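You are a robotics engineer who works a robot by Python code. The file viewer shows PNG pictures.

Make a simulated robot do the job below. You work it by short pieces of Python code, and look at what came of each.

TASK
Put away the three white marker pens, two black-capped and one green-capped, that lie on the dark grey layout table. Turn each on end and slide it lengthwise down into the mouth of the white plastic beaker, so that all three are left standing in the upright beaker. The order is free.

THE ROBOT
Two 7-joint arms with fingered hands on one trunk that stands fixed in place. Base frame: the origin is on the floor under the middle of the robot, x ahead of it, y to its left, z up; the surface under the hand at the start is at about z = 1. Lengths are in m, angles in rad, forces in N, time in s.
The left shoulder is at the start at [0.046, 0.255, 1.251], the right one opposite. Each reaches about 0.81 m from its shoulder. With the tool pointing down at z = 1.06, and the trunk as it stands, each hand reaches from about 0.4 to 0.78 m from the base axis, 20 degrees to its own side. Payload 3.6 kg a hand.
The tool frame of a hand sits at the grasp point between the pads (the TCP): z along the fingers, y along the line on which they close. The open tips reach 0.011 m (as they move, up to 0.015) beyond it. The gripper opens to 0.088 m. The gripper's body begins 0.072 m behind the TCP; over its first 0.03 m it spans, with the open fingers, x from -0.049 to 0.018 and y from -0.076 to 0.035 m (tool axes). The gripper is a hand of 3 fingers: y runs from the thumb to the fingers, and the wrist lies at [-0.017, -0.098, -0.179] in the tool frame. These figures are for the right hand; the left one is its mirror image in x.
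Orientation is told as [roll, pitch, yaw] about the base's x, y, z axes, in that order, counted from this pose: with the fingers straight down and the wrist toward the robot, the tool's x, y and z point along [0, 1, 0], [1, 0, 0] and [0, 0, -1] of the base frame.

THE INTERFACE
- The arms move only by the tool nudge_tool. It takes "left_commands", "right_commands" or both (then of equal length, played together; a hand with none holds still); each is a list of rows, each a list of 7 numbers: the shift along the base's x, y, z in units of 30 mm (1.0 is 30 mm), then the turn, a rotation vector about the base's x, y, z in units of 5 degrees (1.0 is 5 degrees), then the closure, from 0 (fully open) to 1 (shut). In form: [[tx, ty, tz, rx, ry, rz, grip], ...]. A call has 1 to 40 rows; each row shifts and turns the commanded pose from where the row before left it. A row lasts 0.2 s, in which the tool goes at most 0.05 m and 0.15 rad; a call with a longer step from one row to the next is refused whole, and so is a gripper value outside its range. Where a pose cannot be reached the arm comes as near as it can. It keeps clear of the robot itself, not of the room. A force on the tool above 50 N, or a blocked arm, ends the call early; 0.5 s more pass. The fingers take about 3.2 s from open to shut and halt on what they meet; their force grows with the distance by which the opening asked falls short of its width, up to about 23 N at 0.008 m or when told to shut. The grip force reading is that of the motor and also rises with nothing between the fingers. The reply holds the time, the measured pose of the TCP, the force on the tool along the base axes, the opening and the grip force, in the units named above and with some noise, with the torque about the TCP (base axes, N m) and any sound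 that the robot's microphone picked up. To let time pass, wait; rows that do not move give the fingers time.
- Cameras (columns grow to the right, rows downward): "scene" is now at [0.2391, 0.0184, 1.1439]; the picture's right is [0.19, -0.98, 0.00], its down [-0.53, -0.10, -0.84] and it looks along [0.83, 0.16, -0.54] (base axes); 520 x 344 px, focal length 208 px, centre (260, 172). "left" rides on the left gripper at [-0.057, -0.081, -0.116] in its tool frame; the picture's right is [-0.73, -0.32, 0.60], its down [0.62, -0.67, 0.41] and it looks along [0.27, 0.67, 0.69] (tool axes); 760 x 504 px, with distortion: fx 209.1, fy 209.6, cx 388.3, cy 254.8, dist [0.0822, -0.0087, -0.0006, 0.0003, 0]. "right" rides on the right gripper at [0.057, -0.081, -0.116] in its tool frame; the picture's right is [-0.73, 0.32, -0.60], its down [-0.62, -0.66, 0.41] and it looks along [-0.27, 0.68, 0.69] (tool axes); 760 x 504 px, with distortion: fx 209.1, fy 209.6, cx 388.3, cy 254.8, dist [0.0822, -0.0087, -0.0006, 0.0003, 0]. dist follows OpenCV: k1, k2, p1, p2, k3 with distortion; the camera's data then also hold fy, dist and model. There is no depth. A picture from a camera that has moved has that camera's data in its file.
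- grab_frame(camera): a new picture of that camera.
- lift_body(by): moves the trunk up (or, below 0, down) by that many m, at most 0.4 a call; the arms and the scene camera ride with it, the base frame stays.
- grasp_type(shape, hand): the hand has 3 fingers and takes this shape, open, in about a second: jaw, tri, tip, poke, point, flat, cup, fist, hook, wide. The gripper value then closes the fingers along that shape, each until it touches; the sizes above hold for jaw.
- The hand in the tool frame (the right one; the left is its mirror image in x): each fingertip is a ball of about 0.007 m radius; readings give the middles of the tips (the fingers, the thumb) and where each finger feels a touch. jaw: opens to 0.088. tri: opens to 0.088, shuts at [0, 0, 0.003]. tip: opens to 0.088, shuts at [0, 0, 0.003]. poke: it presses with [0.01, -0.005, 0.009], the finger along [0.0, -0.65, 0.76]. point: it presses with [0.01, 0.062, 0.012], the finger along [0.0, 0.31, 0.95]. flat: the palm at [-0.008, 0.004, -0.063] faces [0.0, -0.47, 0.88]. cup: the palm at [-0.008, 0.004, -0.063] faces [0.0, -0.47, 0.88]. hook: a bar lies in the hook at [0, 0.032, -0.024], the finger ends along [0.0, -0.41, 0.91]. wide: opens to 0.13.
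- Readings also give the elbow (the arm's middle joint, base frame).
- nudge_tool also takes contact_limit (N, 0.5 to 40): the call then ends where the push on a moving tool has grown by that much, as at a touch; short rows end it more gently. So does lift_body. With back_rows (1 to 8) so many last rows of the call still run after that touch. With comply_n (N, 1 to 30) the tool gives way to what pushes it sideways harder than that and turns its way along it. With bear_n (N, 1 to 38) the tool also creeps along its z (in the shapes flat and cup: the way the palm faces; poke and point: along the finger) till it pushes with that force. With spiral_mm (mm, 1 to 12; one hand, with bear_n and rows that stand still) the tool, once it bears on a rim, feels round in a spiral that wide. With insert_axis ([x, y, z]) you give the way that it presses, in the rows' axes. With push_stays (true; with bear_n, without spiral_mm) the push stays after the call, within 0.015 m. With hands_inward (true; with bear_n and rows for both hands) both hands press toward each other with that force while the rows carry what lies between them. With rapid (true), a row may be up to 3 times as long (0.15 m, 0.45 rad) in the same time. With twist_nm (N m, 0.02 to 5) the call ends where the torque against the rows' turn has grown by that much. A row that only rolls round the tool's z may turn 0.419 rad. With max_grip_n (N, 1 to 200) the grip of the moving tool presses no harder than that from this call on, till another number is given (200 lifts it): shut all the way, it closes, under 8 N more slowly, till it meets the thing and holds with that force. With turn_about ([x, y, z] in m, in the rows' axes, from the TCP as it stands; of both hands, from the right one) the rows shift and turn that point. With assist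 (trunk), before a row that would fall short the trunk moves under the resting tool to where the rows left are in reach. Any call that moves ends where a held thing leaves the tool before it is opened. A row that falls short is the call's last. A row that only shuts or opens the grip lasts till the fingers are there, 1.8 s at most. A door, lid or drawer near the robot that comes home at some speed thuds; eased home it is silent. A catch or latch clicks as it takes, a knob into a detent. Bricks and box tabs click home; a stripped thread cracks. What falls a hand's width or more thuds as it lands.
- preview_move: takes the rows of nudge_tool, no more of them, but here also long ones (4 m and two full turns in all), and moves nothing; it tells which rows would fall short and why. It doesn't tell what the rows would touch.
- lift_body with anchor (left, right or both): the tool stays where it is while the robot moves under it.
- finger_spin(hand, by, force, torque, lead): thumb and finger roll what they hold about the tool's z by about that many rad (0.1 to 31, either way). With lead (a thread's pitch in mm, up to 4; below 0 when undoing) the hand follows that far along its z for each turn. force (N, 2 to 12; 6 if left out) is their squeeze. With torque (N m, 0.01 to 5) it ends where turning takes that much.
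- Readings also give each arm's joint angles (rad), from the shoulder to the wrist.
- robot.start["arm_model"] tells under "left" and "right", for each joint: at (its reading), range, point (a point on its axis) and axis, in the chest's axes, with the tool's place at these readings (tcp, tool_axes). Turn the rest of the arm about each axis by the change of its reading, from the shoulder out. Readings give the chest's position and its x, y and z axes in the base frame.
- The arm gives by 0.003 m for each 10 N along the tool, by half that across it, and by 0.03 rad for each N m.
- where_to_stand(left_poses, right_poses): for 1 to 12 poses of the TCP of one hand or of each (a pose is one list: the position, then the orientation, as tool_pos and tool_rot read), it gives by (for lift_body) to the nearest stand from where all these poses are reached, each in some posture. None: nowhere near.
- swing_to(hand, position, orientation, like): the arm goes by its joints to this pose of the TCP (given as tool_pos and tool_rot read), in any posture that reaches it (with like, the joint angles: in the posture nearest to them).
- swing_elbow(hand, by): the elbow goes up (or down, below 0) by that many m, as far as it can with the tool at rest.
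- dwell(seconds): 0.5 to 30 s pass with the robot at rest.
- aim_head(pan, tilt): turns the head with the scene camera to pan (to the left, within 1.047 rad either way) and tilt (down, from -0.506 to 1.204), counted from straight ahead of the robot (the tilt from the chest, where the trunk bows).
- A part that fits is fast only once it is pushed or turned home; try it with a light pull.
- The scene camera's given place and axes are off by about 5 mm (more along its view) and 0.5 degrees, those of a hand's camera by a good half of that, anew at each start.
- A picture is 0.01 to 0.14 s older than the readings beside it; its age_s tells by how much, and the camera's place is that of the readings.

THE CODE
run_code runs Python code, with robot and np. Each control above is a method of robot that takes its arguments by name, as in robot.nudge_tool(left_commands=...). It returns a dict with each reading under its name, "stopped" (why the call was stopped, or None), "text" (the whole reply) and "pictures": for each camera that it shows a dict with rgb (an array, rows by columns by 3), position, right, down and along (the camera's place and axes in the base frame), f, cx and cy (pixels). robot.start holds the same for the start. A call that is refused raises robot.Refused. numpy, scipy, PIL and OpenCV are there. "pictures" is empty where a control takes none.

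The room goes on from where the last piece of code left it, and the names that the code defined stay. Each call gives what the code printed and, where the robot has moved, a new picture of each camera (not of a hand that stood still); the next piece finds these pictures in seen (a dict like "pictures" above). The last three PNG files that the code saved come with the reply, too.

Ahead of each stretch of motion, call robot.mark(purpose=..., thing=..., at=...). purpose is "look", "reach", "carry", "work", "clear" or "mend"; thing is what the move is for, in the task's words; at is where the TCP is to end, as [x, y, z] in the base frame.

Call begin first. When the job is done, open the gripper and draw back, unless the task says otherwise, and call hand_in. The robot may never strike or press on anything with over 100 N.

Request:
begin()

```text
The code runs in /workdir/runs/start0.
clock: 0.0
left_tool_pos: [0.4224, 0.3684, 1.3501]
left_tool_rot: [0.0, 0.0, -0.002]
left_contact_force: [-0.4, -0.7, -0.8]
left_moment: [-0.01, 0.0, -0.01]
left_width: 0.0879
left_grip_force: 0.1
left_shape: jaw
left_fingertips: [[-0.0098, 0.0506, 0.0028], [0.0098, 0.0513, 0.0033], [0.0001, -0.051, 0.001]]
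left_joint angles: [1.785, 1.058, -0.724, 1.831, 1.426, -2.014, 0.635]
left_elbow: [0.2104, 0.519, 1.2966]
right_tool_pos: [0.5675, -0.0722, 1.3066]
right_tool_rot: [0.002, 0.001, -0.001]
right_contact_force: [0.2, 0.3, -1.0]
right_moment: [0.01, -0.01, 0.01]
right_width: 0.0877
right_grip_force: 0.0
right_shape: jaw
right_fingertips: [[0.0099, 0.0505, 0.0033], [-0.01, 0.0509, 0.0035], [-0.0004, -0.0514, 0.0009]]
right_joint angles: [1.696, 0.122, -0.796, 1.33, 0.77, -1.967, 0.796]
right_elbow: [0.358, -0.2717, 1.2898]
trunk travel left (down, up): [-0.393, 0.364]
chest position: [0.0303, -0.0001, 1.2513]
chest axes: [[0.9976, -0.0003, -0.0699], [0.0002, 1.0, -0.001], [0.0699, 0.001, 0.9976]]
head pan, tilt: [0.188, 0.567]
at 0 s; pictures: scene, right, left
```

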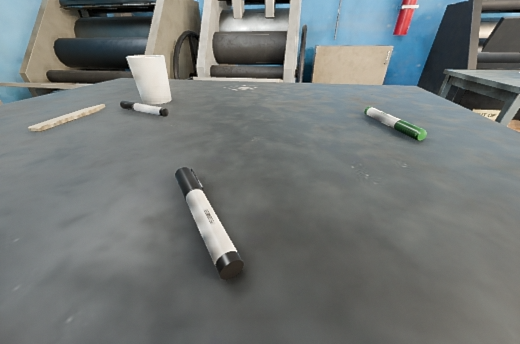

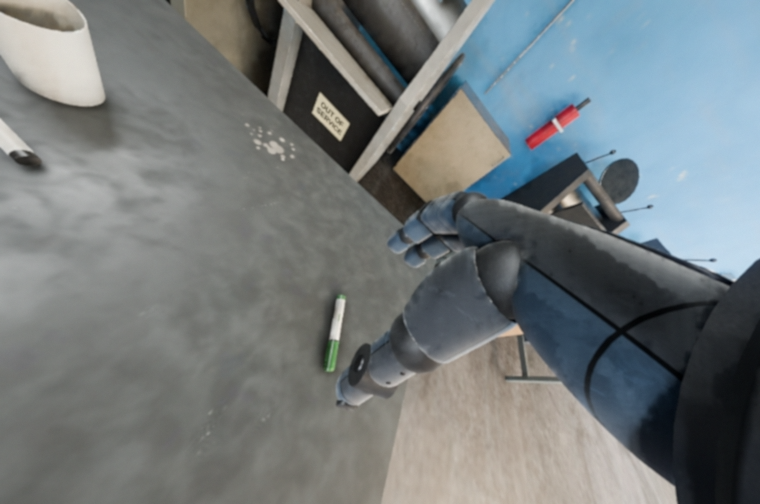

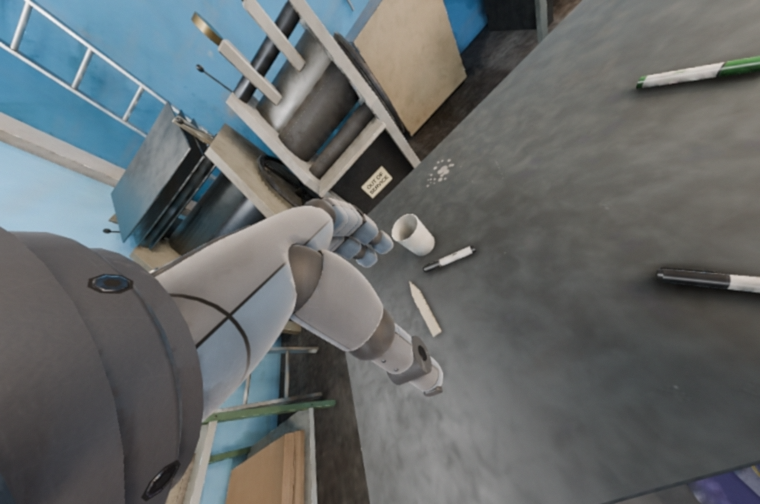

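```python
import numpy as np, cv2
from PIL import Image
S=robot.start
print(S.keys())
for k,v in S['pictures'].items():
    print(k,{a:(b if a!='rgb' else b.shape) for a,b in v.items()})
print(S['arm_model'])
P0=S['pictures']
for k in P0:
    im=Image.fromarray(P0[k]['rgb']); im.resize((im.width*(3 if k=='scene' else 2),im.height*(3 if k=='scene' else 2)),Image.LANCZOS).save(f'{k}0.png')
```

```text
dict_keys(['stopped', 'text', 'clock', 'left_tool_pos', 'left_tool_rot', 'left_contact_force', 'left_moment', 'left_width', 'left_grip_force', 'left_shape', 'left_fingertips', 'left_joint angles', 'left_elbow', 'right_tool_pos', 'right_tool_rot', 'right_contact_force', 'right_moment', 'right_width', 'right_grip_force', 'right_shape', 'right_fingertips', 'right_joint angles', 'right_elbow', 'trunk travel left (down, up)', 'chest position', 'chest axes', 'head pan, tilt', 'pictures', 'arm_model'])
scene {'position': array([0.2391, 0.0184, 1.1439]), 'right': array([ 1.877e-01, -9.822e-01,  4.000e-04]), 'down': array([-0.5308, -0.1017, -0.8414]), 'along': array([ 0.8265,  0.1577, -0.5405]), 'f': 208.4, 'cx': 260.0, 'cy': 172.0, 'age_s': 0.049, 'rgb': (344, 520, 3)}
right {'position': array([ 0.4875, -0.015 ,  1.4227]), 'right': array([ 0.3196, -0.7342,  0.599 ]), 'down': array([-0.6649, -0.6241, -0.4103]), 'along': array([ 0.675 , -0.2672, -0.6877]), 'f': 209.1, 'cx': 388.3, 'cy': 254.8, 'fy': 209.6, 'dist': array([ 0.0822, -0.0087, -0.0006,  0.0003,  0.    ]), 'model': 'radial', 'age_s': 0.024, 'rgb': (504, 760, 3)}
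left {'position': array([0.3415, 0.3115, 1.4655]), 'right': array([-0.3197, -0.7344, -0.5987]), 'down': array([-0.6642,  0.6243, -0.4111]), 'along': array([ 0.6757,  0.2663, -0.6874]), 'f': 209.1, 'cx': 388.3, 'cy': 254.8, 'fy': 209.6, 'dist': array([ 0.0822, -0.0087, -0.0006,  0.0003,  0.    ]), 'model': 'radial', 'age_s': 0.024, 'rgb': (504, 760, 3)}
{'left': {'at': [1.78477, 1.05715, -0.72344, 1.82998, 1.42524, -2.01359, 0.63547], 'range': [[-1.15192, 2.96706], [-0.40143, 2.56563], [-2.56563, 2.56563], [0.03491, 2.51327], [-2.86234, 2.86234], [-2.00713, 2.00713], [-3.00197, 3.00197]], 'point': [[0.016, 0.1853, 0.0008], [0.016, 0.2534, 0.0009], [0.0609, 0.3349, 0.0109], [0.1774, 0.5156, 0.0592], [0.2183, 0.4881, 0.1423], [0.2702, 0.3826, 0.2989], [0.3064, 0.3827, 0.2575]], 'axis': [[0.0001, -1.0, -0.001], [-0.2155, -0.001, 0.9765], [-0.4797, -0.8709, -0.1067], [0.7802, -0.3677, -0.5061], [-0.2651, 0.5384, -0.7999], [-0.4474, -0.8035, -0.3926], [-0.6582, -0.0014, 0.7529]], 'slides': [False, False, False, False, False, False, False], 'tcp': [0.3808, 0.3662, 0.1275], 'tool_axes': [[0.0007, 1.0, 0.0024], [0.9974, -0.0009, 0.0726], [0.0726, 0.0024, -0.9974]]}, 'right': {'at': [1.69594, 0.12305, -0.79604, 1.32977, 0.76986, -1.96681, 0.79604], 'range': [[-1.15192, 2.96706], [-0.40143, 2.56563], [-2.56563, 2.56563], [0.03491, 2.51327], [-2.86234, 2.86234], [-2.00713, 2.00713], [-3.00197, 3.00197]], 'point': [[0.016, -0.1878, 0.0005], [0.016, -0.2559, 0.0004], [0.1081, -0.2673, 0.0123], [0.323, -0.2735, 0.0606], [0.3723, -0.2212, 0.1252], [0.4179, -0.0922, 0.2654], [0.454, -0.0921, 0.2239]], 'axis': [[0.0001, -1.0, -0.001], [0.128, 0.001, -0.9918], [0.9843, -0.1228, 0.1269], [-0.1766, -0.695, 0.697], [0.2324, 0.6587, 0.7156], [0.539, -0.6997, 0.469], [0.6574, 0.0012, -0.7536]],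 'slides': [False, False, False, False, False, False, False], 'tcp': [0.5282, -0.0752, 0.0939], 'tool_axes': [[-0.0006, 1.0, 0.0011], [0.9974, 0.0005, 0.0715], [0.0715, 0.0011, -0.9974]]}}
at 0 s; pictures: scene0.png, right0.png, left0.png
```

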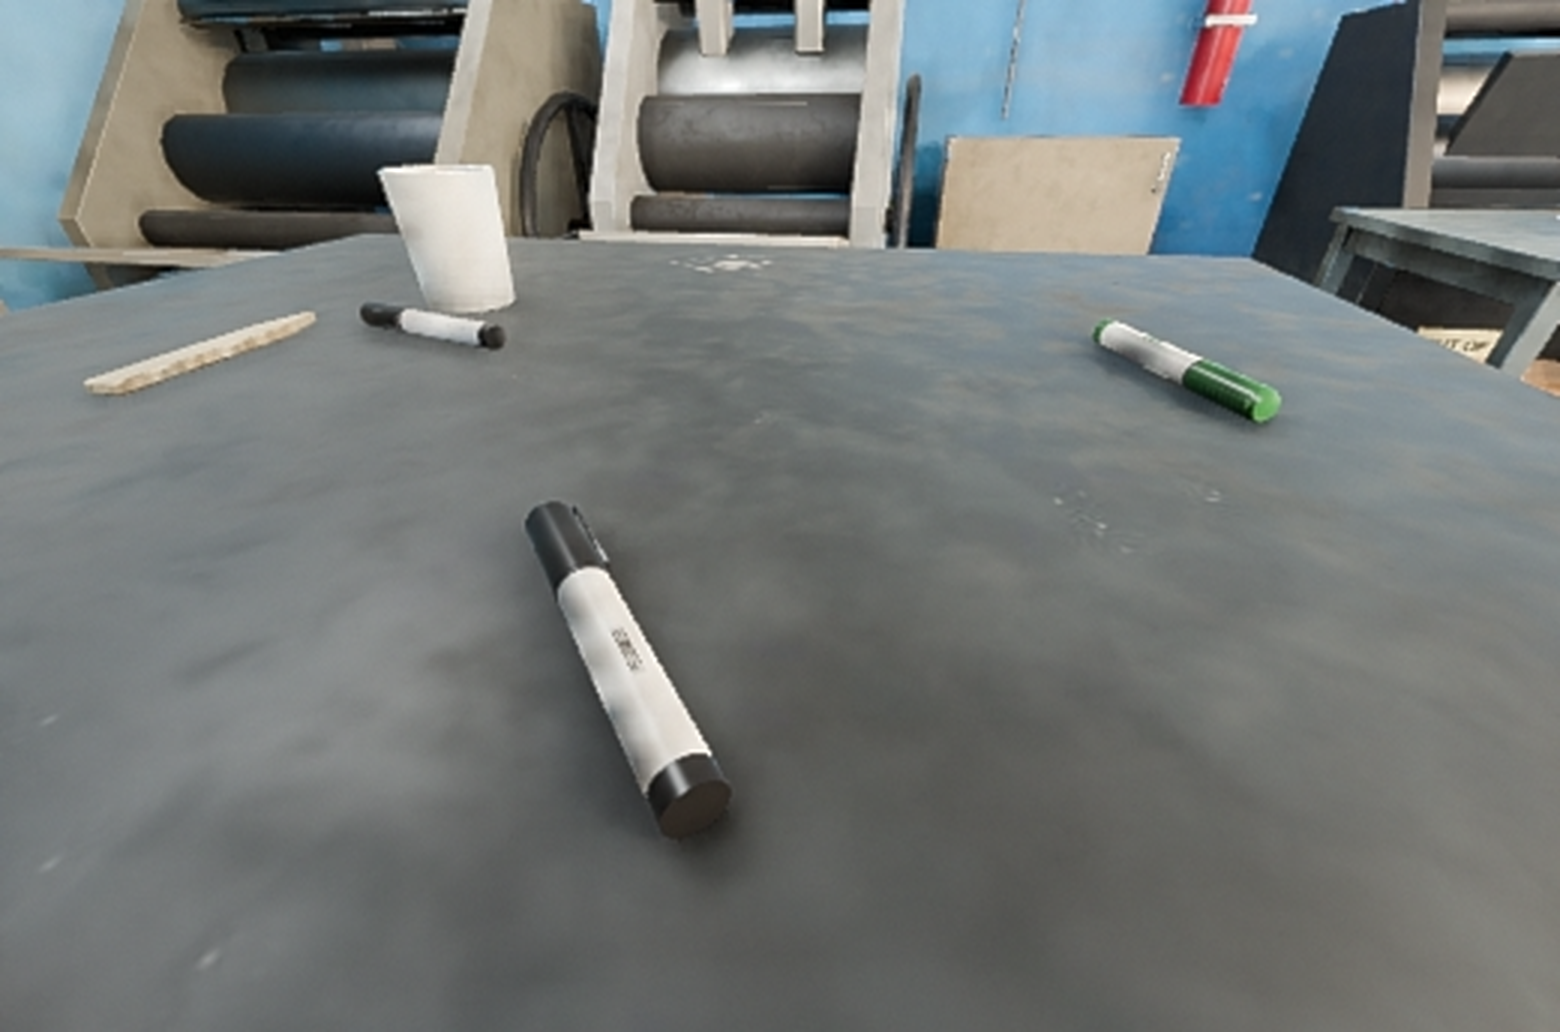

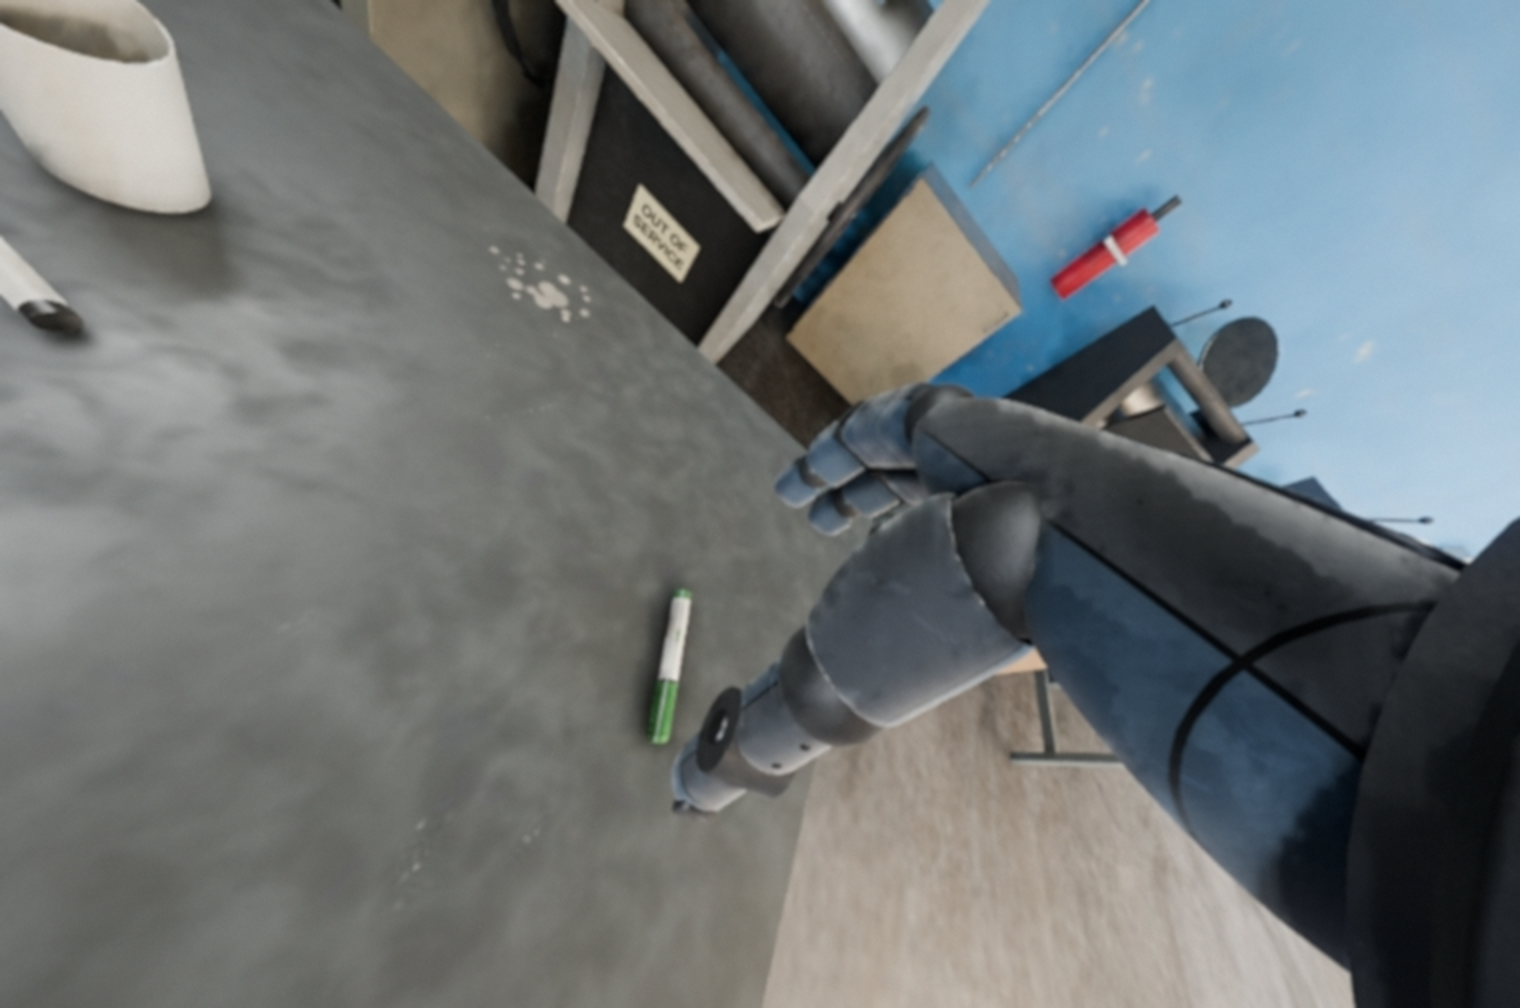

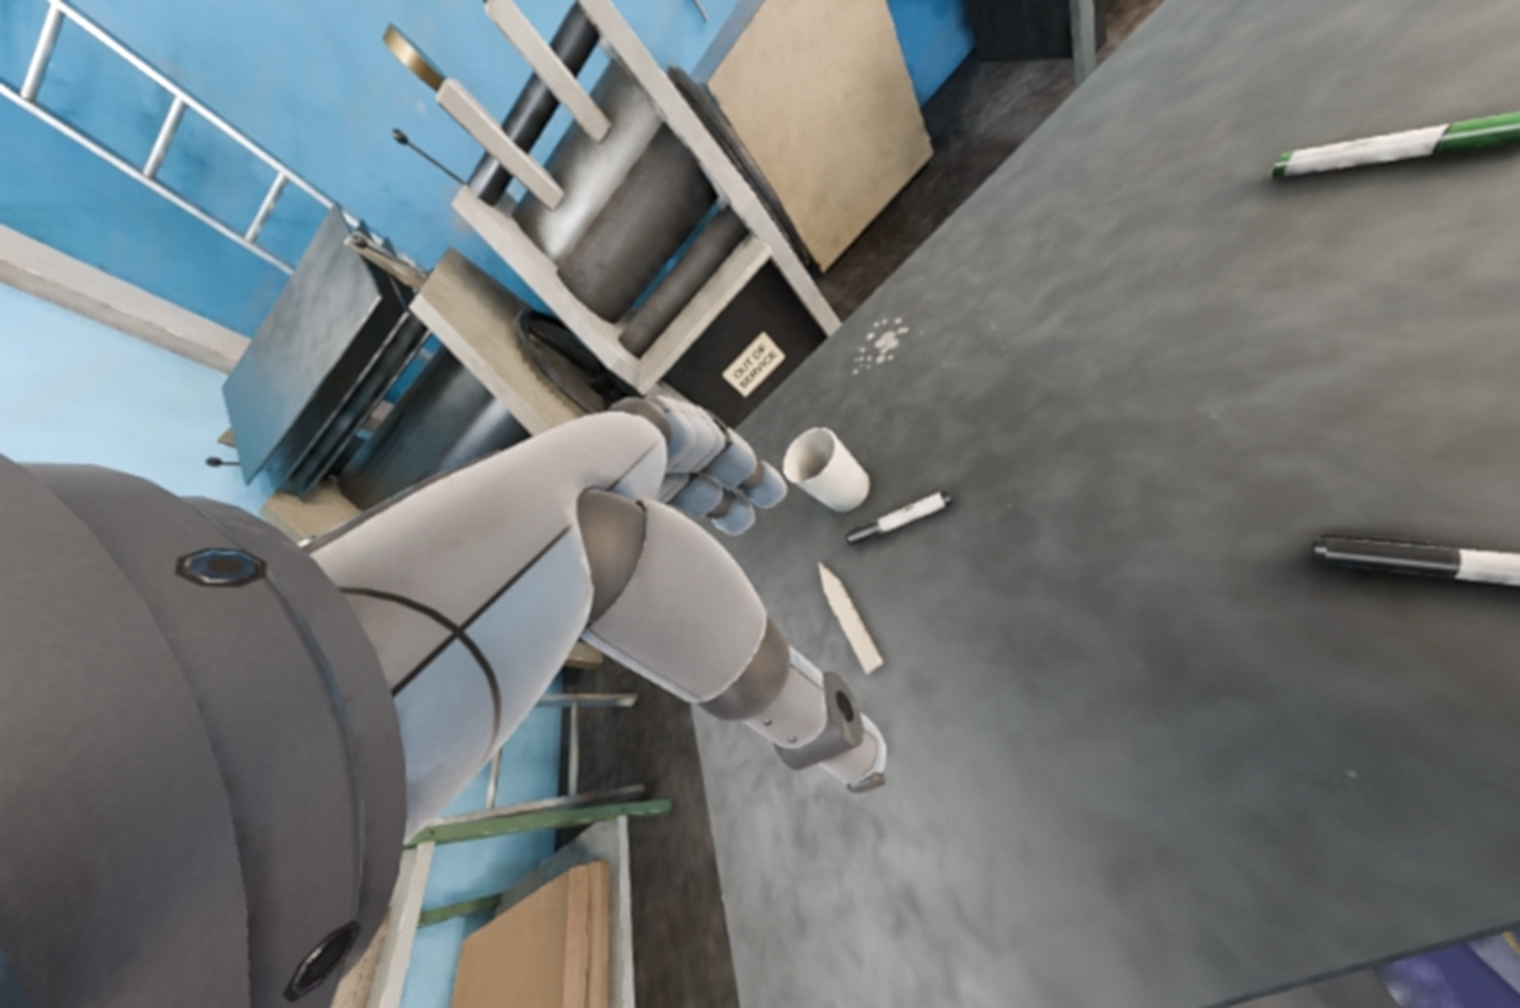

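```python
from scipy.spatial.transform import Rotation as Rot
from scipy.optimize import least_squares
from PIL import ImageDraw
def Kd(c):
    K=np.array([[c['f'],0,c['cx']],[0,c.get('fy',c['f']),c['cy']],[0,0,1.]])
    return K,np.array(c.get('dist',np.zeros(5)),float)
def Rc(c): return np.array([c['right'],c['down'],c['along']],float)
def ray(c,u,v):
    K,d=Kd(c)
    p=cv2.undistortPointsIter(np.array([[[u,v]]],float),K,d,None,None,(cv2.TERM_CRITERIA_COUNT|cv2.TERM_CRITERIA_EPS,100,1e-9))[0,0]
    r=Rc(c).T@np.array([p[0],p[1],1]); return np.array(c['position'],float),r/np.linalg.norm(r)
def proj(c,X):
    X=np.atleast_2d(np.array(X,float)); K,d=Kd(c)
    Y=(X-c['position'])@Rc(c).T
    return cv2.projectPoints(Y,np.zeros(3),np.zeros(3),K,d)[0][:,0]
def onz(c,u,v,z):
    o,r=ray(c,u,v); return o+r*(z-o[2])/r[2]
def tri(obs):
    A=np.zeros((3,3));b=np.zeros(3);rs=[]
    for c,u,v in obs:
        o,r=ray(c,u,v);M=np.eye(3)-np.outer(r,r);A+=M;b+=M@o;rs.append((o,M))
    X=np.linalg.solve(A,b)
    return X,[round(float(np.linalg.norm(M@(X-o))),4) for o,M in rs]
def crop(c,box,s,step=10,pts=None,lines=None):
    x0,y0,x1,y1=box
    im=Image.fromarray(c['rgb']).crop(box).resize(((x1-x0)*s,(y1-y0)*s),Image.BICUBIC)
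    d=ImageDraw.Draw(im)
    for x in range((x0//step+1)*step,x1,step):
        X=(x-x0+.5)*s; d.line([X,0,X,8],fill='yellow'); d.text((X+2,8),str(x),fill='yellow')
        for y in range((y0//step+1)*step,y1,step):
            Y=(y-y0+.5)*s; d.ellipse([X-1,Y-1,X+1,Y+1],fill='cyan')
    for y in range((y0//step+1)*step,y1,step):
        Y=(y-y0+.5)*s; d.line([0,Y,8,Y],fill='yellow'); d.text((10,Y-5),str(y),fill='yellow')
    if pts is not None:
        for u,v in proj(c,pts):
            X=(u-x0+.5)*s;Y=(v-y0+.5)*s; d.ellipse([X-1.5,Y-1.5,X+1.5,Y+1.5],fill='red')
    return im
def sheet(ims,name,cols=2):
    w=max(i.width for i in ims);h=max(i.height for i in ims)
    o=Image.new('RGB',(w*cols,h*((len(ims)+cols-1)//cols)))
    for n,i in enumerate(ims): o.paste(i,((n%cols)*w,(n//cols)*h))
    o.save(name)
sheet([crop(P0['scene'],(105,40,195,125),8),crop(P0['left'],(385,200,485,285),8),crop(P0['right'],(0,0,180,180),4,20)],'a.png')
sheet([crop(P0['scene'],(350,90,440,155),8),crop(P0['left'],(625,40,760,110),6),crop(P0['right'],(300,285,380,380),7)],'b.png')
sheet([crop(P0['scene'],(150,155,270,290),6),crop(P0['left'],(640,240,760,320),6)],'c.png')
```

```text
at 0 s; pictures: a.png, b.png, c.png
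```

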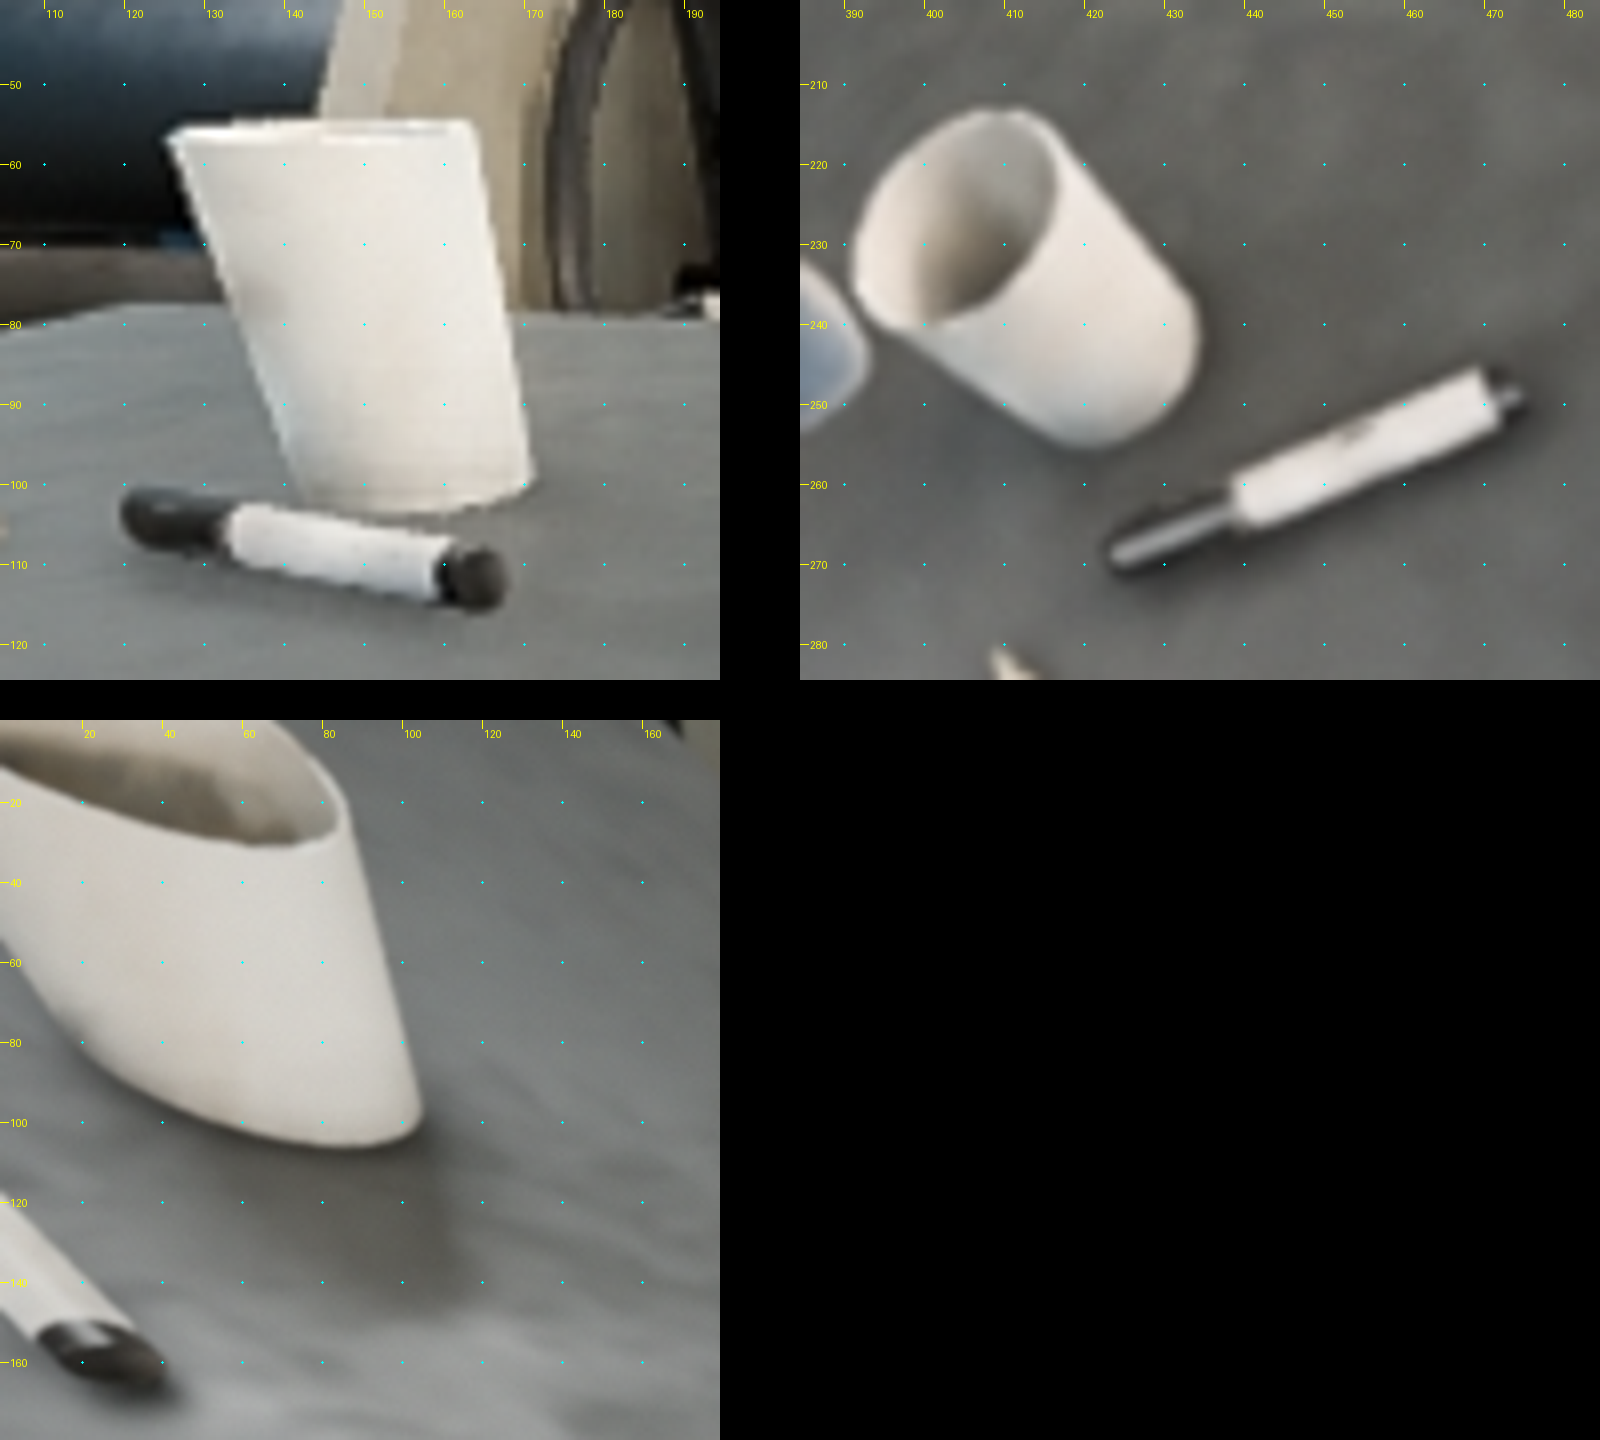

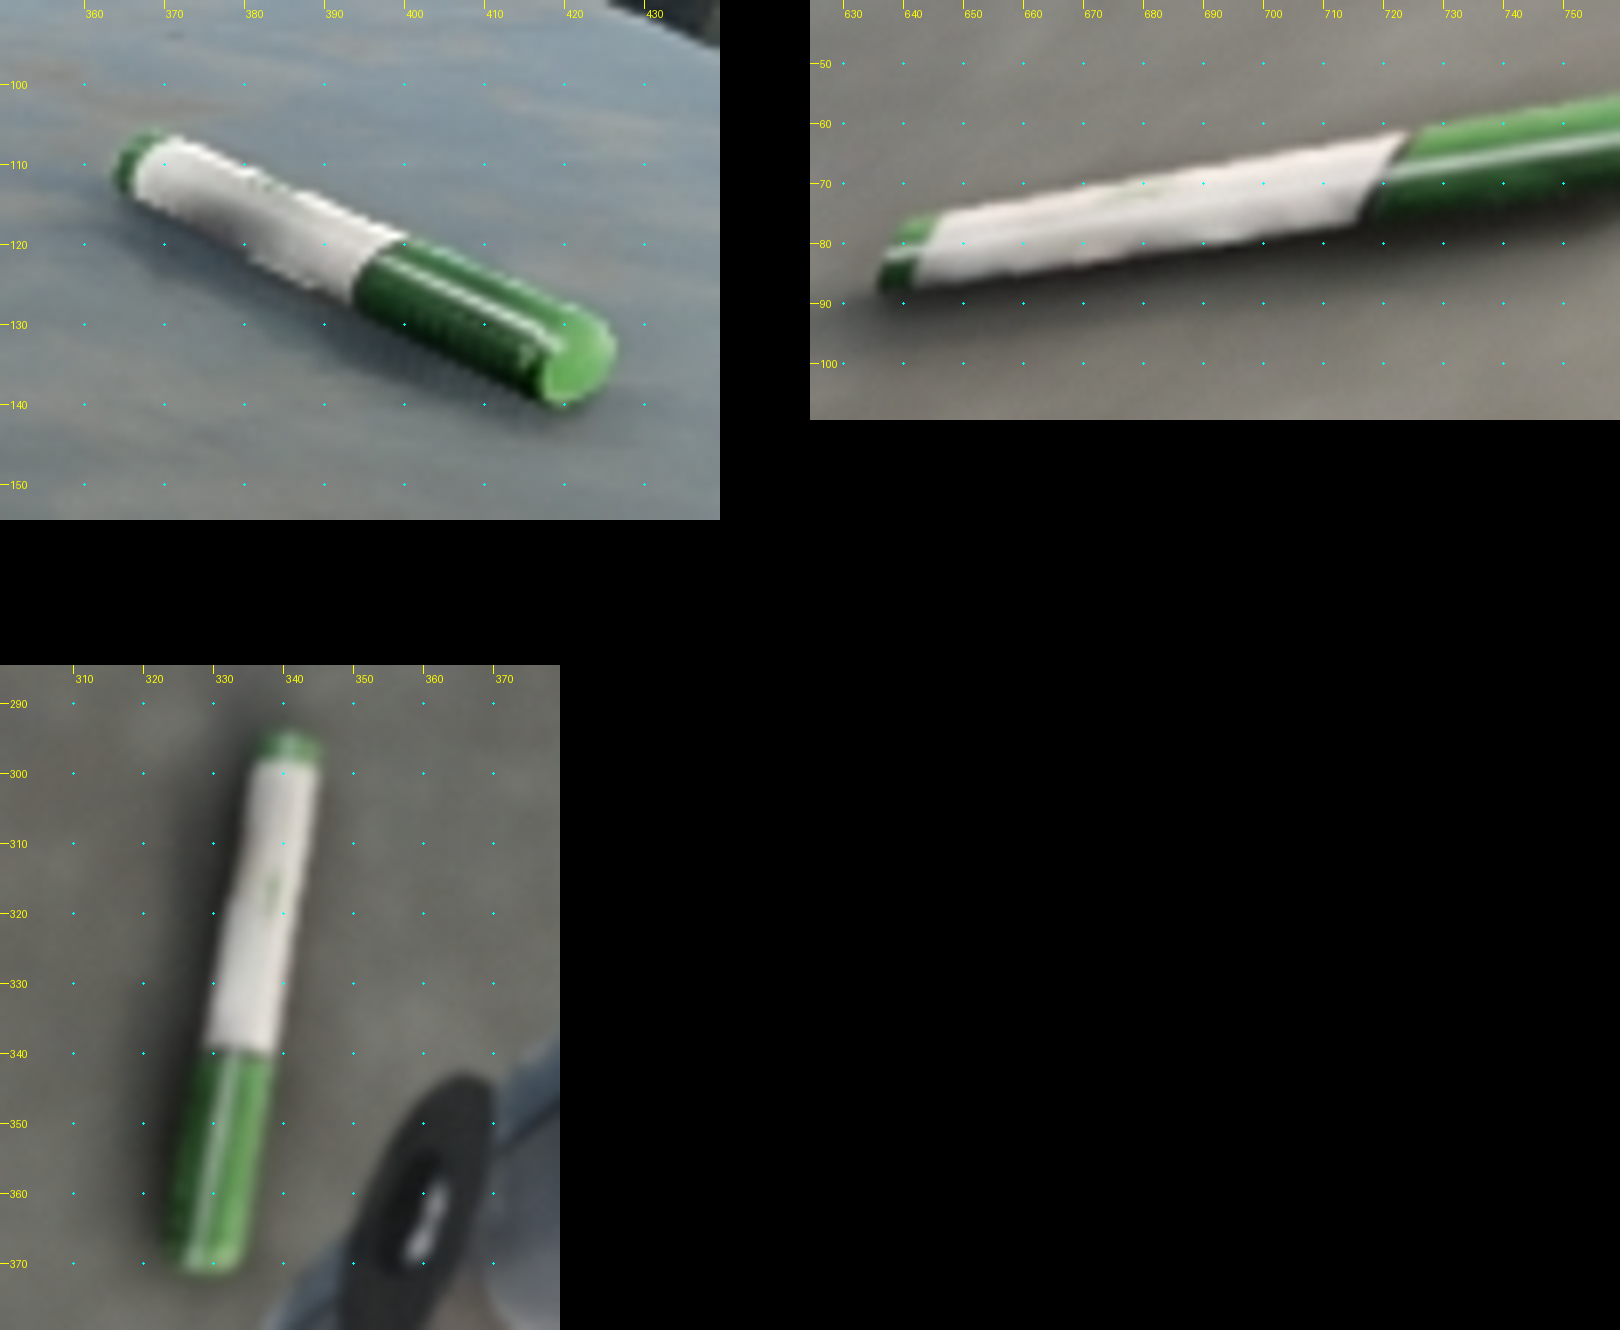

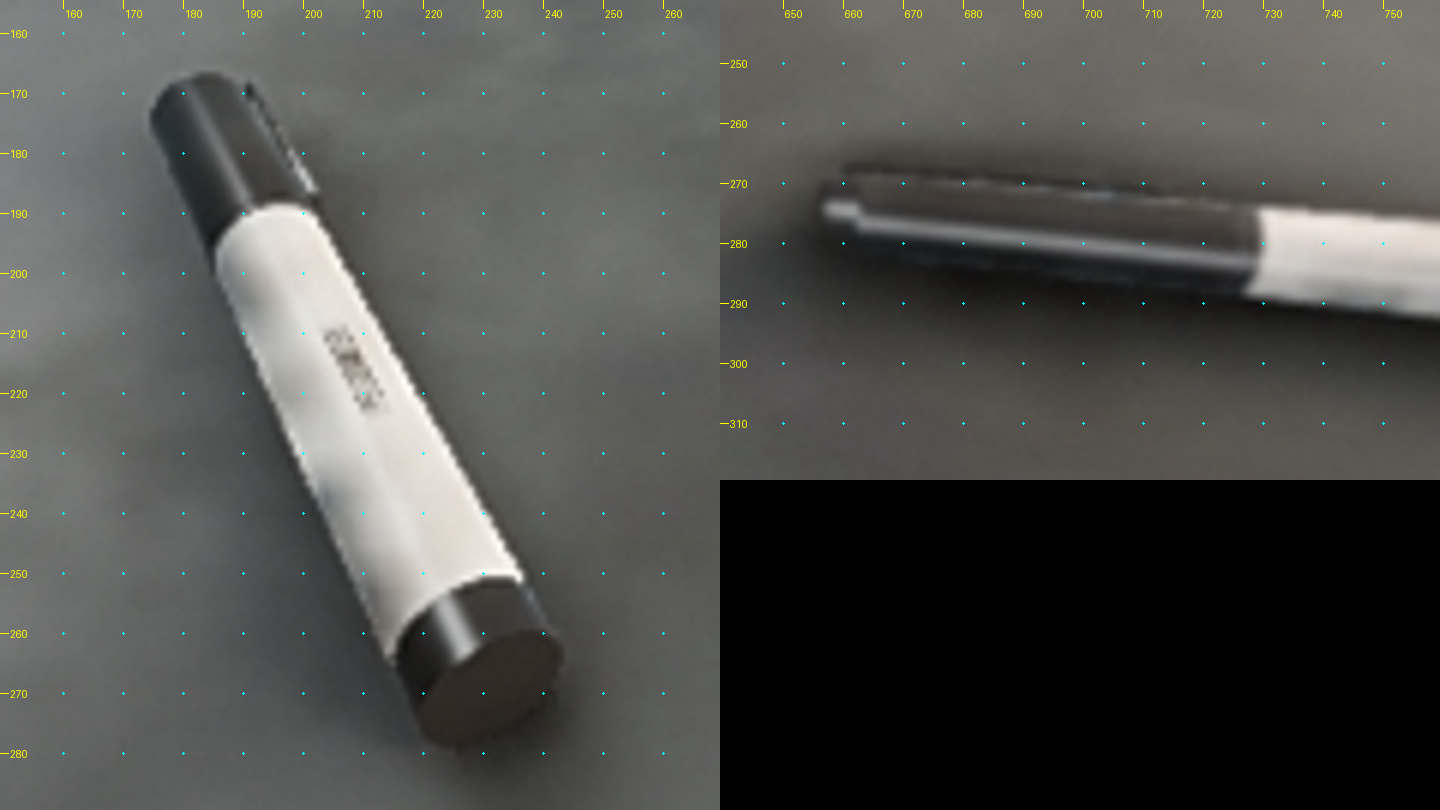

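```python
np.set_printoptions(precision=4,suppress=True,linewidth=160)
sc,L,Rr=P0['scene'],P0['left'],P0['right']
T={
'g_tail':[(sc,367.3,110),(L,639.5,82),(Rr,340.7,295.5)],
'g_cap':[(sc,421.5,134.5),(Rr,328.5,370.5)],
'g_mid':[(sc,397.5,124),(L,719.5,69),(Rr,333.7,340)],
'A_cap':[(sc,183,174),(L,657.5,274.3)],
'A_mid':[(sc,194.5,196.5),(L,727.5,281.5)],
'B_tail':[(sc,164.5,112),(L,473.8,248.3),(Rr,29,160)],
'B_cap':[(sc,123,104),(L,423.3,269)],
'B_mid':[(sc,135.7,106),(L,439,262.5)],
'splash':[(sc,243.5,87.8),(L,443.3,170.5),(Rr,273,147)],
}
for k,v in T.items(): print(k,*tri(v))
for z in (1.0,1.005,1.01):
    print(z,onz(sc,231,269.3,z),onz(sc,183,174,z),onz(L,657.5,274.3,z))
```

```text
g_tail [ 0.6981 -0.115   1.0205] [0.0015, 0.0007, 0.0016]
g_cap [ 0.5726 -0.1638  1.0224] [0.0005, 0.0005]
g_mid [ 0.6193 -0.1461  1.0203] [0.0013, 0.0017, 0.0008]
A_cap [0.418  0.1408 1.0143] [0.0011, 0.0011]
A_mid [0.3816 0.1098 1.0151] [0.0005, 0.0005]
B_tail [0.6172 0.2886 1.0189] [0.0014, 0.0011, 0.0018]
B_cap [0.6566 0.4146 1.0181] [0.0019, 0.0019]
B_mid [0.6427 0.3713 1.0193] [0.0014, 0.0014]
splash [0.9095 0.2002 1.0145] [0.002, 0.0014, 0.0031]
1.0 [0.3243 0.0565 1.    ] [0.4363 0.1547 1.    ] [0.4212 0.1346 1.    ]
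1.005 [0.3213 0.0551 1.005 ] [0.4295 0.1499 1.005 ] [0.4204 0.1365 1.005 ]
1.01 [0.3184 0.0538 1.01  ] [0.4226 0.1452 1.01  ] [0.4195 0.1384 1.01  ]
at 0 s; pictures: none, as the robot has not moved
```

```python
def adj(c,p):
    c2=dict(c); R=Rot.from_rotvec(p[3:]).as_matrix(); M=Rc(c)
    M2=R@M
    c2['position']=np.array(c['position'])+M.T@p[:3]; c2['right'],c2['down'],c2['along']=M2
    return c2
def circ(x,y,z,r,n=400):
    t=np.linspace(0,2*np.pi,n); return np.c_[x+r*np.cos(t),y+r*np.sin(t),np.full(n,z)]
def dcurve(uv,pts):
    a=uv[:-1];b=uv[1:];out=[]
    for p in np.array(pts,float):
        t=np.clip(((p-a)*(b-a)).sum(1)/(((b-a)**2).sum(1)+1e-12),0,1); q=a+t[:,None]*(b-a); d=np.linalg.norm(q-p,axis=1); i=d.argmin()
        e=b[i]-a[i]; w=p-q[i]
        out.append(d[i]*np.sign(e[0]*w[1]-e[1]*w[0]))
    return np.array(out)
rim={'left':[(391,233),(393,225),(398,218.5),(404,214.3),(410,213),(415,215.2),(417.5,222),(415.5,230),(410.5,237),(404,240.3),(397,240.8),(393,238.5)],
     'right':[(0,13),(20,22.5),(40,29),(60,32.3),(75,32),(85,27),(85,17),(77,7),(68,0)],
     'scene':[(125.3,56.7),(163.5,55.3)]}
base={'left':[(434.2,241),(433,248),(428,253),(421,255.5),(417,254.7)],'right':[(105,98),(100,103.5),(85,106.3),(70,105),(50,99.5),(30,90)],
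      'scene':[(171.2,99),(168,101.5),(160,103.4),(152,103.6)]}
names=list(T.keys()); cn={id(sc):0,id(L):1,id(Rr):2}
def unpack(x):
    cams=[adj(c,x[6*i:6*i+6]) for i,c in enumerate((sc,L,Rr))]
    return cams,x[18],x[19:24],x[24:].reshape(-1,2)
def res(x):
    cams,zt,bk,pp=unpack(x); r=[]
    for i in range(3):
        s=1 if i==0 else .6
        r+=list(x[6*i:6*i+3]/(np.array([.003,.003,.005])*s))+list(x[6*i+3:6*i+6]/(.006*s))
    for n,k in enumerate(names):
        X=[*pp[n],zt+(0 if k=='splash' else .009)]
        for c,u,v in T[k]: r+=list((proj(cams[cn[id(c)]],X)[0]-[u,v])/(0.8 if c is sc or abs(u-388)<200 else 1.6))
    for k,i in (('scene',0),('left',1),('right',2)):
        w=1.5 if k=='right' else .8
        r+=list(dcurve(proj(cams[i],circ(bk[0],bk[1],bk[2],bk[3])),rim[k])/w)
        r+=list(dcurve(proj(cams[i],circ(bk[0],bk[1],zt,bk[4])),base[k])/w)
    return np.array(r)
b0=tri([(sc,144.5,56),(L,404,227)])[0];print(b0)
x0=np.r_[np.zeros(18),1.01,b0,.04,.035,np.array([tri(T[k])[0][:2] for k in names]).ravel()]
s=least_squares(res,x0,x_scale=.01,loss='soft_l1')
cams,zt,bk,pp=unpack(s.x);CAL=s.x[:18].reshape(3,6)
print(s.cost,CAL,zt,bk);print(dict(zip(names,pp)))
print('A_tail',onz(cams[0],231,269.3,zt+.009))
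print('stick',onz(cams[1],409,281,zt),onz(cams[1],437,334,zt))
print('dia', np.linalg.norm(onz(cams[0],214,264,zt+.009)-onz(cams[0],236.5,251,zt+.009)),np.linalg.norm(onz(cams[2],329,339,zt+.009)-onz(cams[2],338.5,340,zt+.009)))
pts=np.r_[circ(bk[0],bk[1],bk[2],bk[3],40),circ(bk[0],bk[1],zt,bk[4],40)]
sheet([crop(cams[0],(105,40,195,125),8,pts=pts),crop(cams[1],(385,200,485,285),8,pts=pts),crop(cams[2],(0,0,180,130),4,20,pts=pts)],'a.png')
for uv in [(620,502),(758,462),(368,502),(347,355),(375,207),(580,2)]: print(uv,onz(cams[1],*uv,zt))
for uv in [(382,502),(406,385)]: print(uv,onz(cams[2],*uv,zt))
```

```text
[0.7272 0.3801 1.1102]
8.021004167092656 [[-0.0009 -0.0014  0.0014  0.0059 -0.0002 -0.0077]
 [-0.0003  0.0002 -0.0027  0.0028  0.0006  0.0006]
 [-0.0001  0.0005  0.0042  0.0028 -0.0005  0.0004]] 1.0083846931287463 [0.7302 0.3805 1.1088 0.0401 0.0345]
{'g_tail': array([ 0.6996, -0.1169]), 'g_cap': array([ 0.575 , -0.1659]), 'g_mid': array([ 0.6204, -0.1477]), 'A_cap': array([0.4155, 0.1404]), 'A_mid': array([0.3798, 0.1096]), 'B_tail': array([0.6184, 0.2872]), 'B_cap': array([0.657 , 0.4149]), 'B_mid': array([0.6437, 0.3721]), 'splash': array([0.915 , 0.2005])}
A_tail [0.315  0.0534 1.0174]
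stick [0.6612 0.4685 1.0084] [0.5052 0.467  1.0084]
dia 0.01723061305255997 0.01904522715871792
(620, 502) [0.2496 0.365  1.0084]
(758, 462) [0.2514 0.2368 1.0084]
(368, 502) [0.33   0.7415 1.0084]
(347, 355) [0.5939 0.7334 1.0084]
(375, 207) [1.0359 0.4541 1.0084]
(580, 2) [ 1.0424 -0.3114  1.0084]
(382, 502) [ 0.4679 -0.3481  1.0084]
(406, 385) [ 0.6277 -0.3443  1.0084]
at 0 s; pictures: a.png
```

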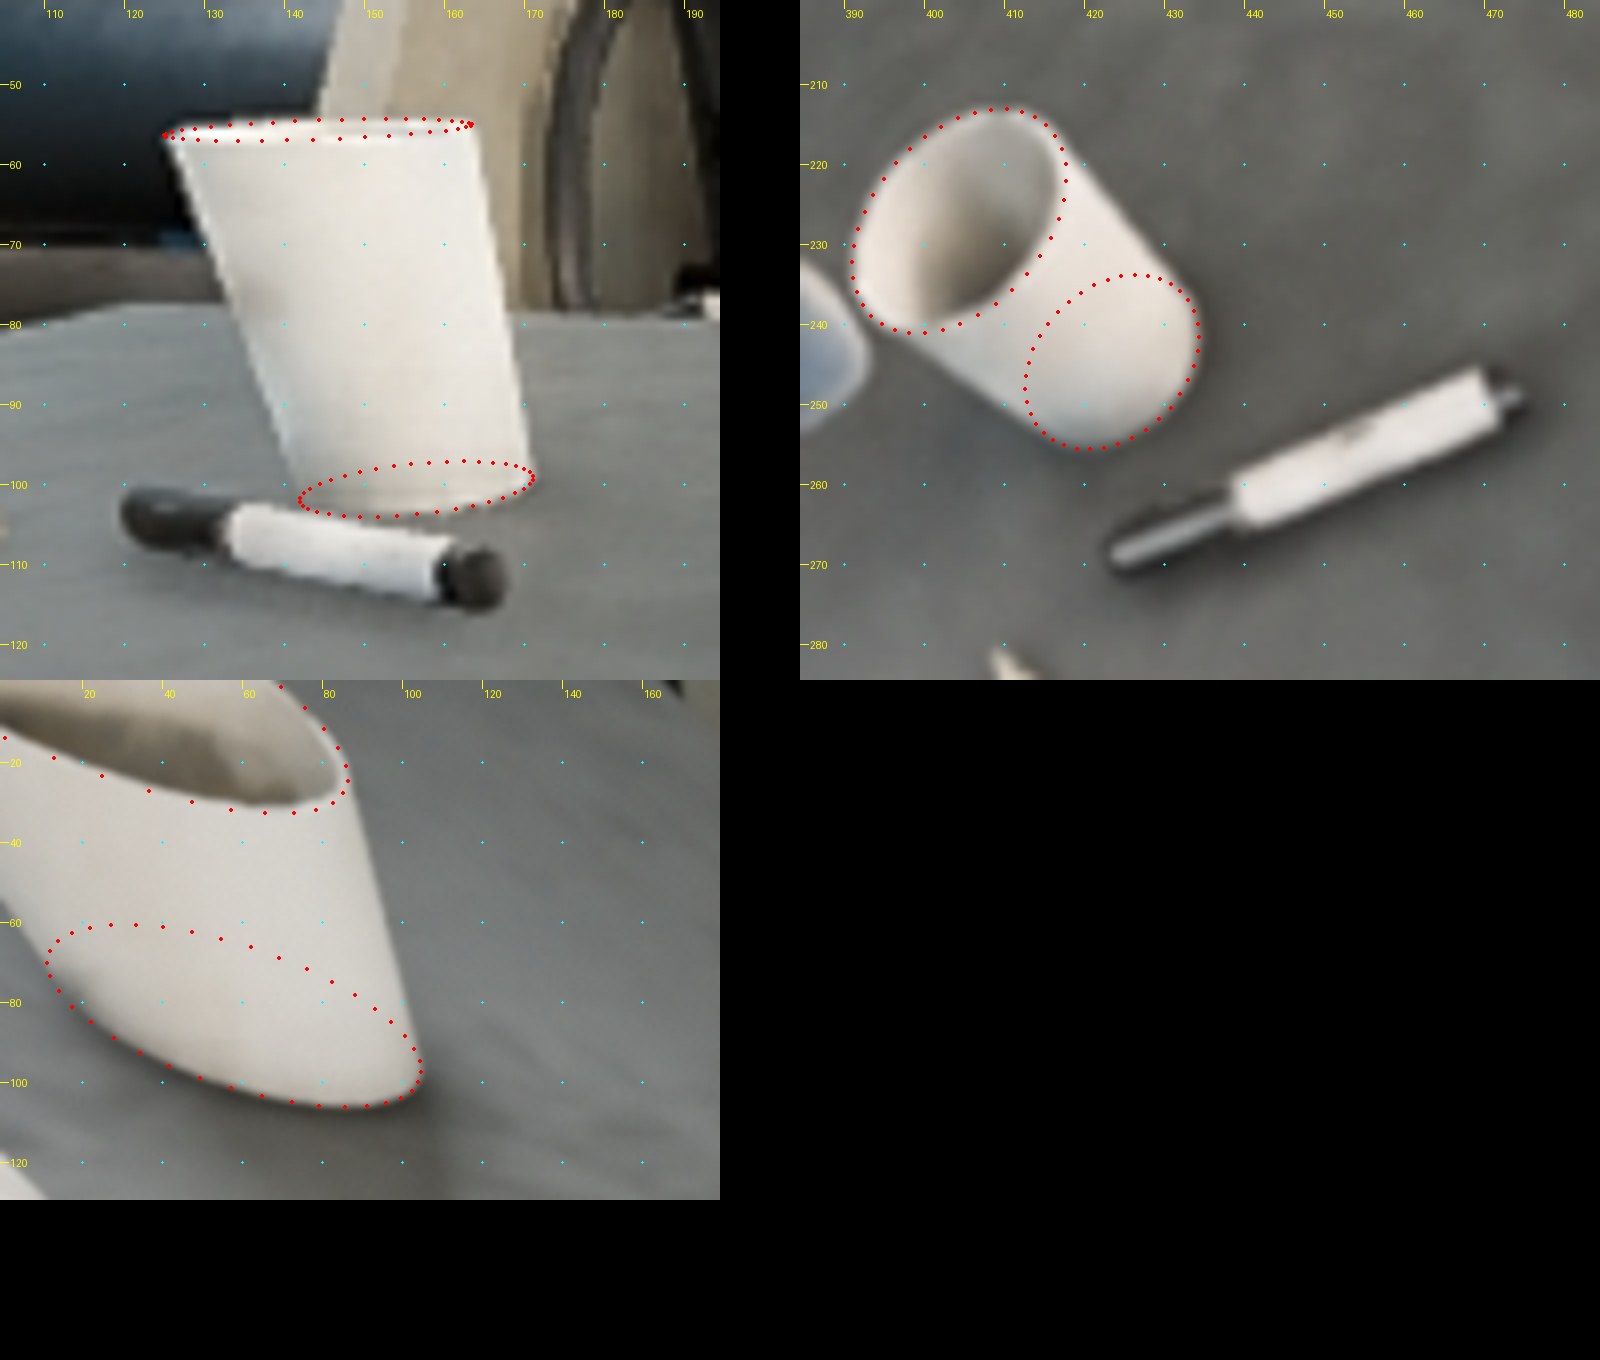

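```python
R0=np.array([[0,1,0],[1,0,0],[0,0,-1.]]).T
def rpy2R(r): return Rot.from_euler('xyz',r).as_matrix()@R0
def R2rpy(R): return Rot.from_matrix(R@R0.T).as_euler('xyz')
def unit(v): v=np.array(v,float); return v/np.linalg.norm(v)
ZT=zt; BK=bk.copy()
M={'A':(np.array([.315,.0534]),np.array([.4155,.1404])),'B':(np.array([.6184,.2872]),np.array([.657,.4149])),'G':(np.array([.575,-.1659]),np.array([.6996,-.1169]))}
def grasp(k,d=.03,tx=0,ty=0):
    a,b=M[k]; x=np.r_[unit(b-a),0]; z=np.array([0,0,-1.]); R=np.c_[x,np.cross(z,x),z]
    R=R@Rot.from_euler('xy',[tx,ty],degrees=True).as_matrix()
    return np.r_[a+d*x[:2],ZT+.015],R
def placeR(phi,tilt,sgn=1):
    p,t=np.radians([phi,tilt]); h=np.array([np.cos(p),np.sin(p),0]); up=np.array([0,0,1.])
    z=h*np.cos(t)-up*np.sin(t); x=sgn*(-up*np.cos(t)-h*np.sin(t)); return np.c_[x,np.cross(z,x),z]
def pose(p,R): return [float(v) for v in np.r_[p,R2rpy(R)]]
for k in M:
    p,R=grasp(k); print(k,p,R2rpy(R)); print(robot.where_to_stand(left_poses=[pose(p,R)])['text'])
for phi in (-60,-40,-20,0):
    print(phi,robot.where_to_stand(left_poses=[pose([.73,.38,z],placeR(phi,15)) for z in (1.13,1.24)])['text'])
for phi in (50,70):
    print('R',phi,robot.where_to_stand(right_poses=[pose([.73,.38,z],placeR(phi,10,-1)) for z in (1.13,1.24)])['text'])
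```

```text
A [0.3377 0.073  1.0234] [ 0.      0.     -0.8573]
by: 0.0
B [0.6271 0.3159 1.0234] [ 0.      0.     -0.2935]
by: -0.1
G [ 0.6029 -0.1549  1.0234] [ 0.      0.     -1.1961]
by: None
-60 by: -0.2
-40 by: -0.1
-20 by: -0.1
0 by: -0.1
R 50 by: None
R 70 by: None
at 0 s; pictures: scene
```

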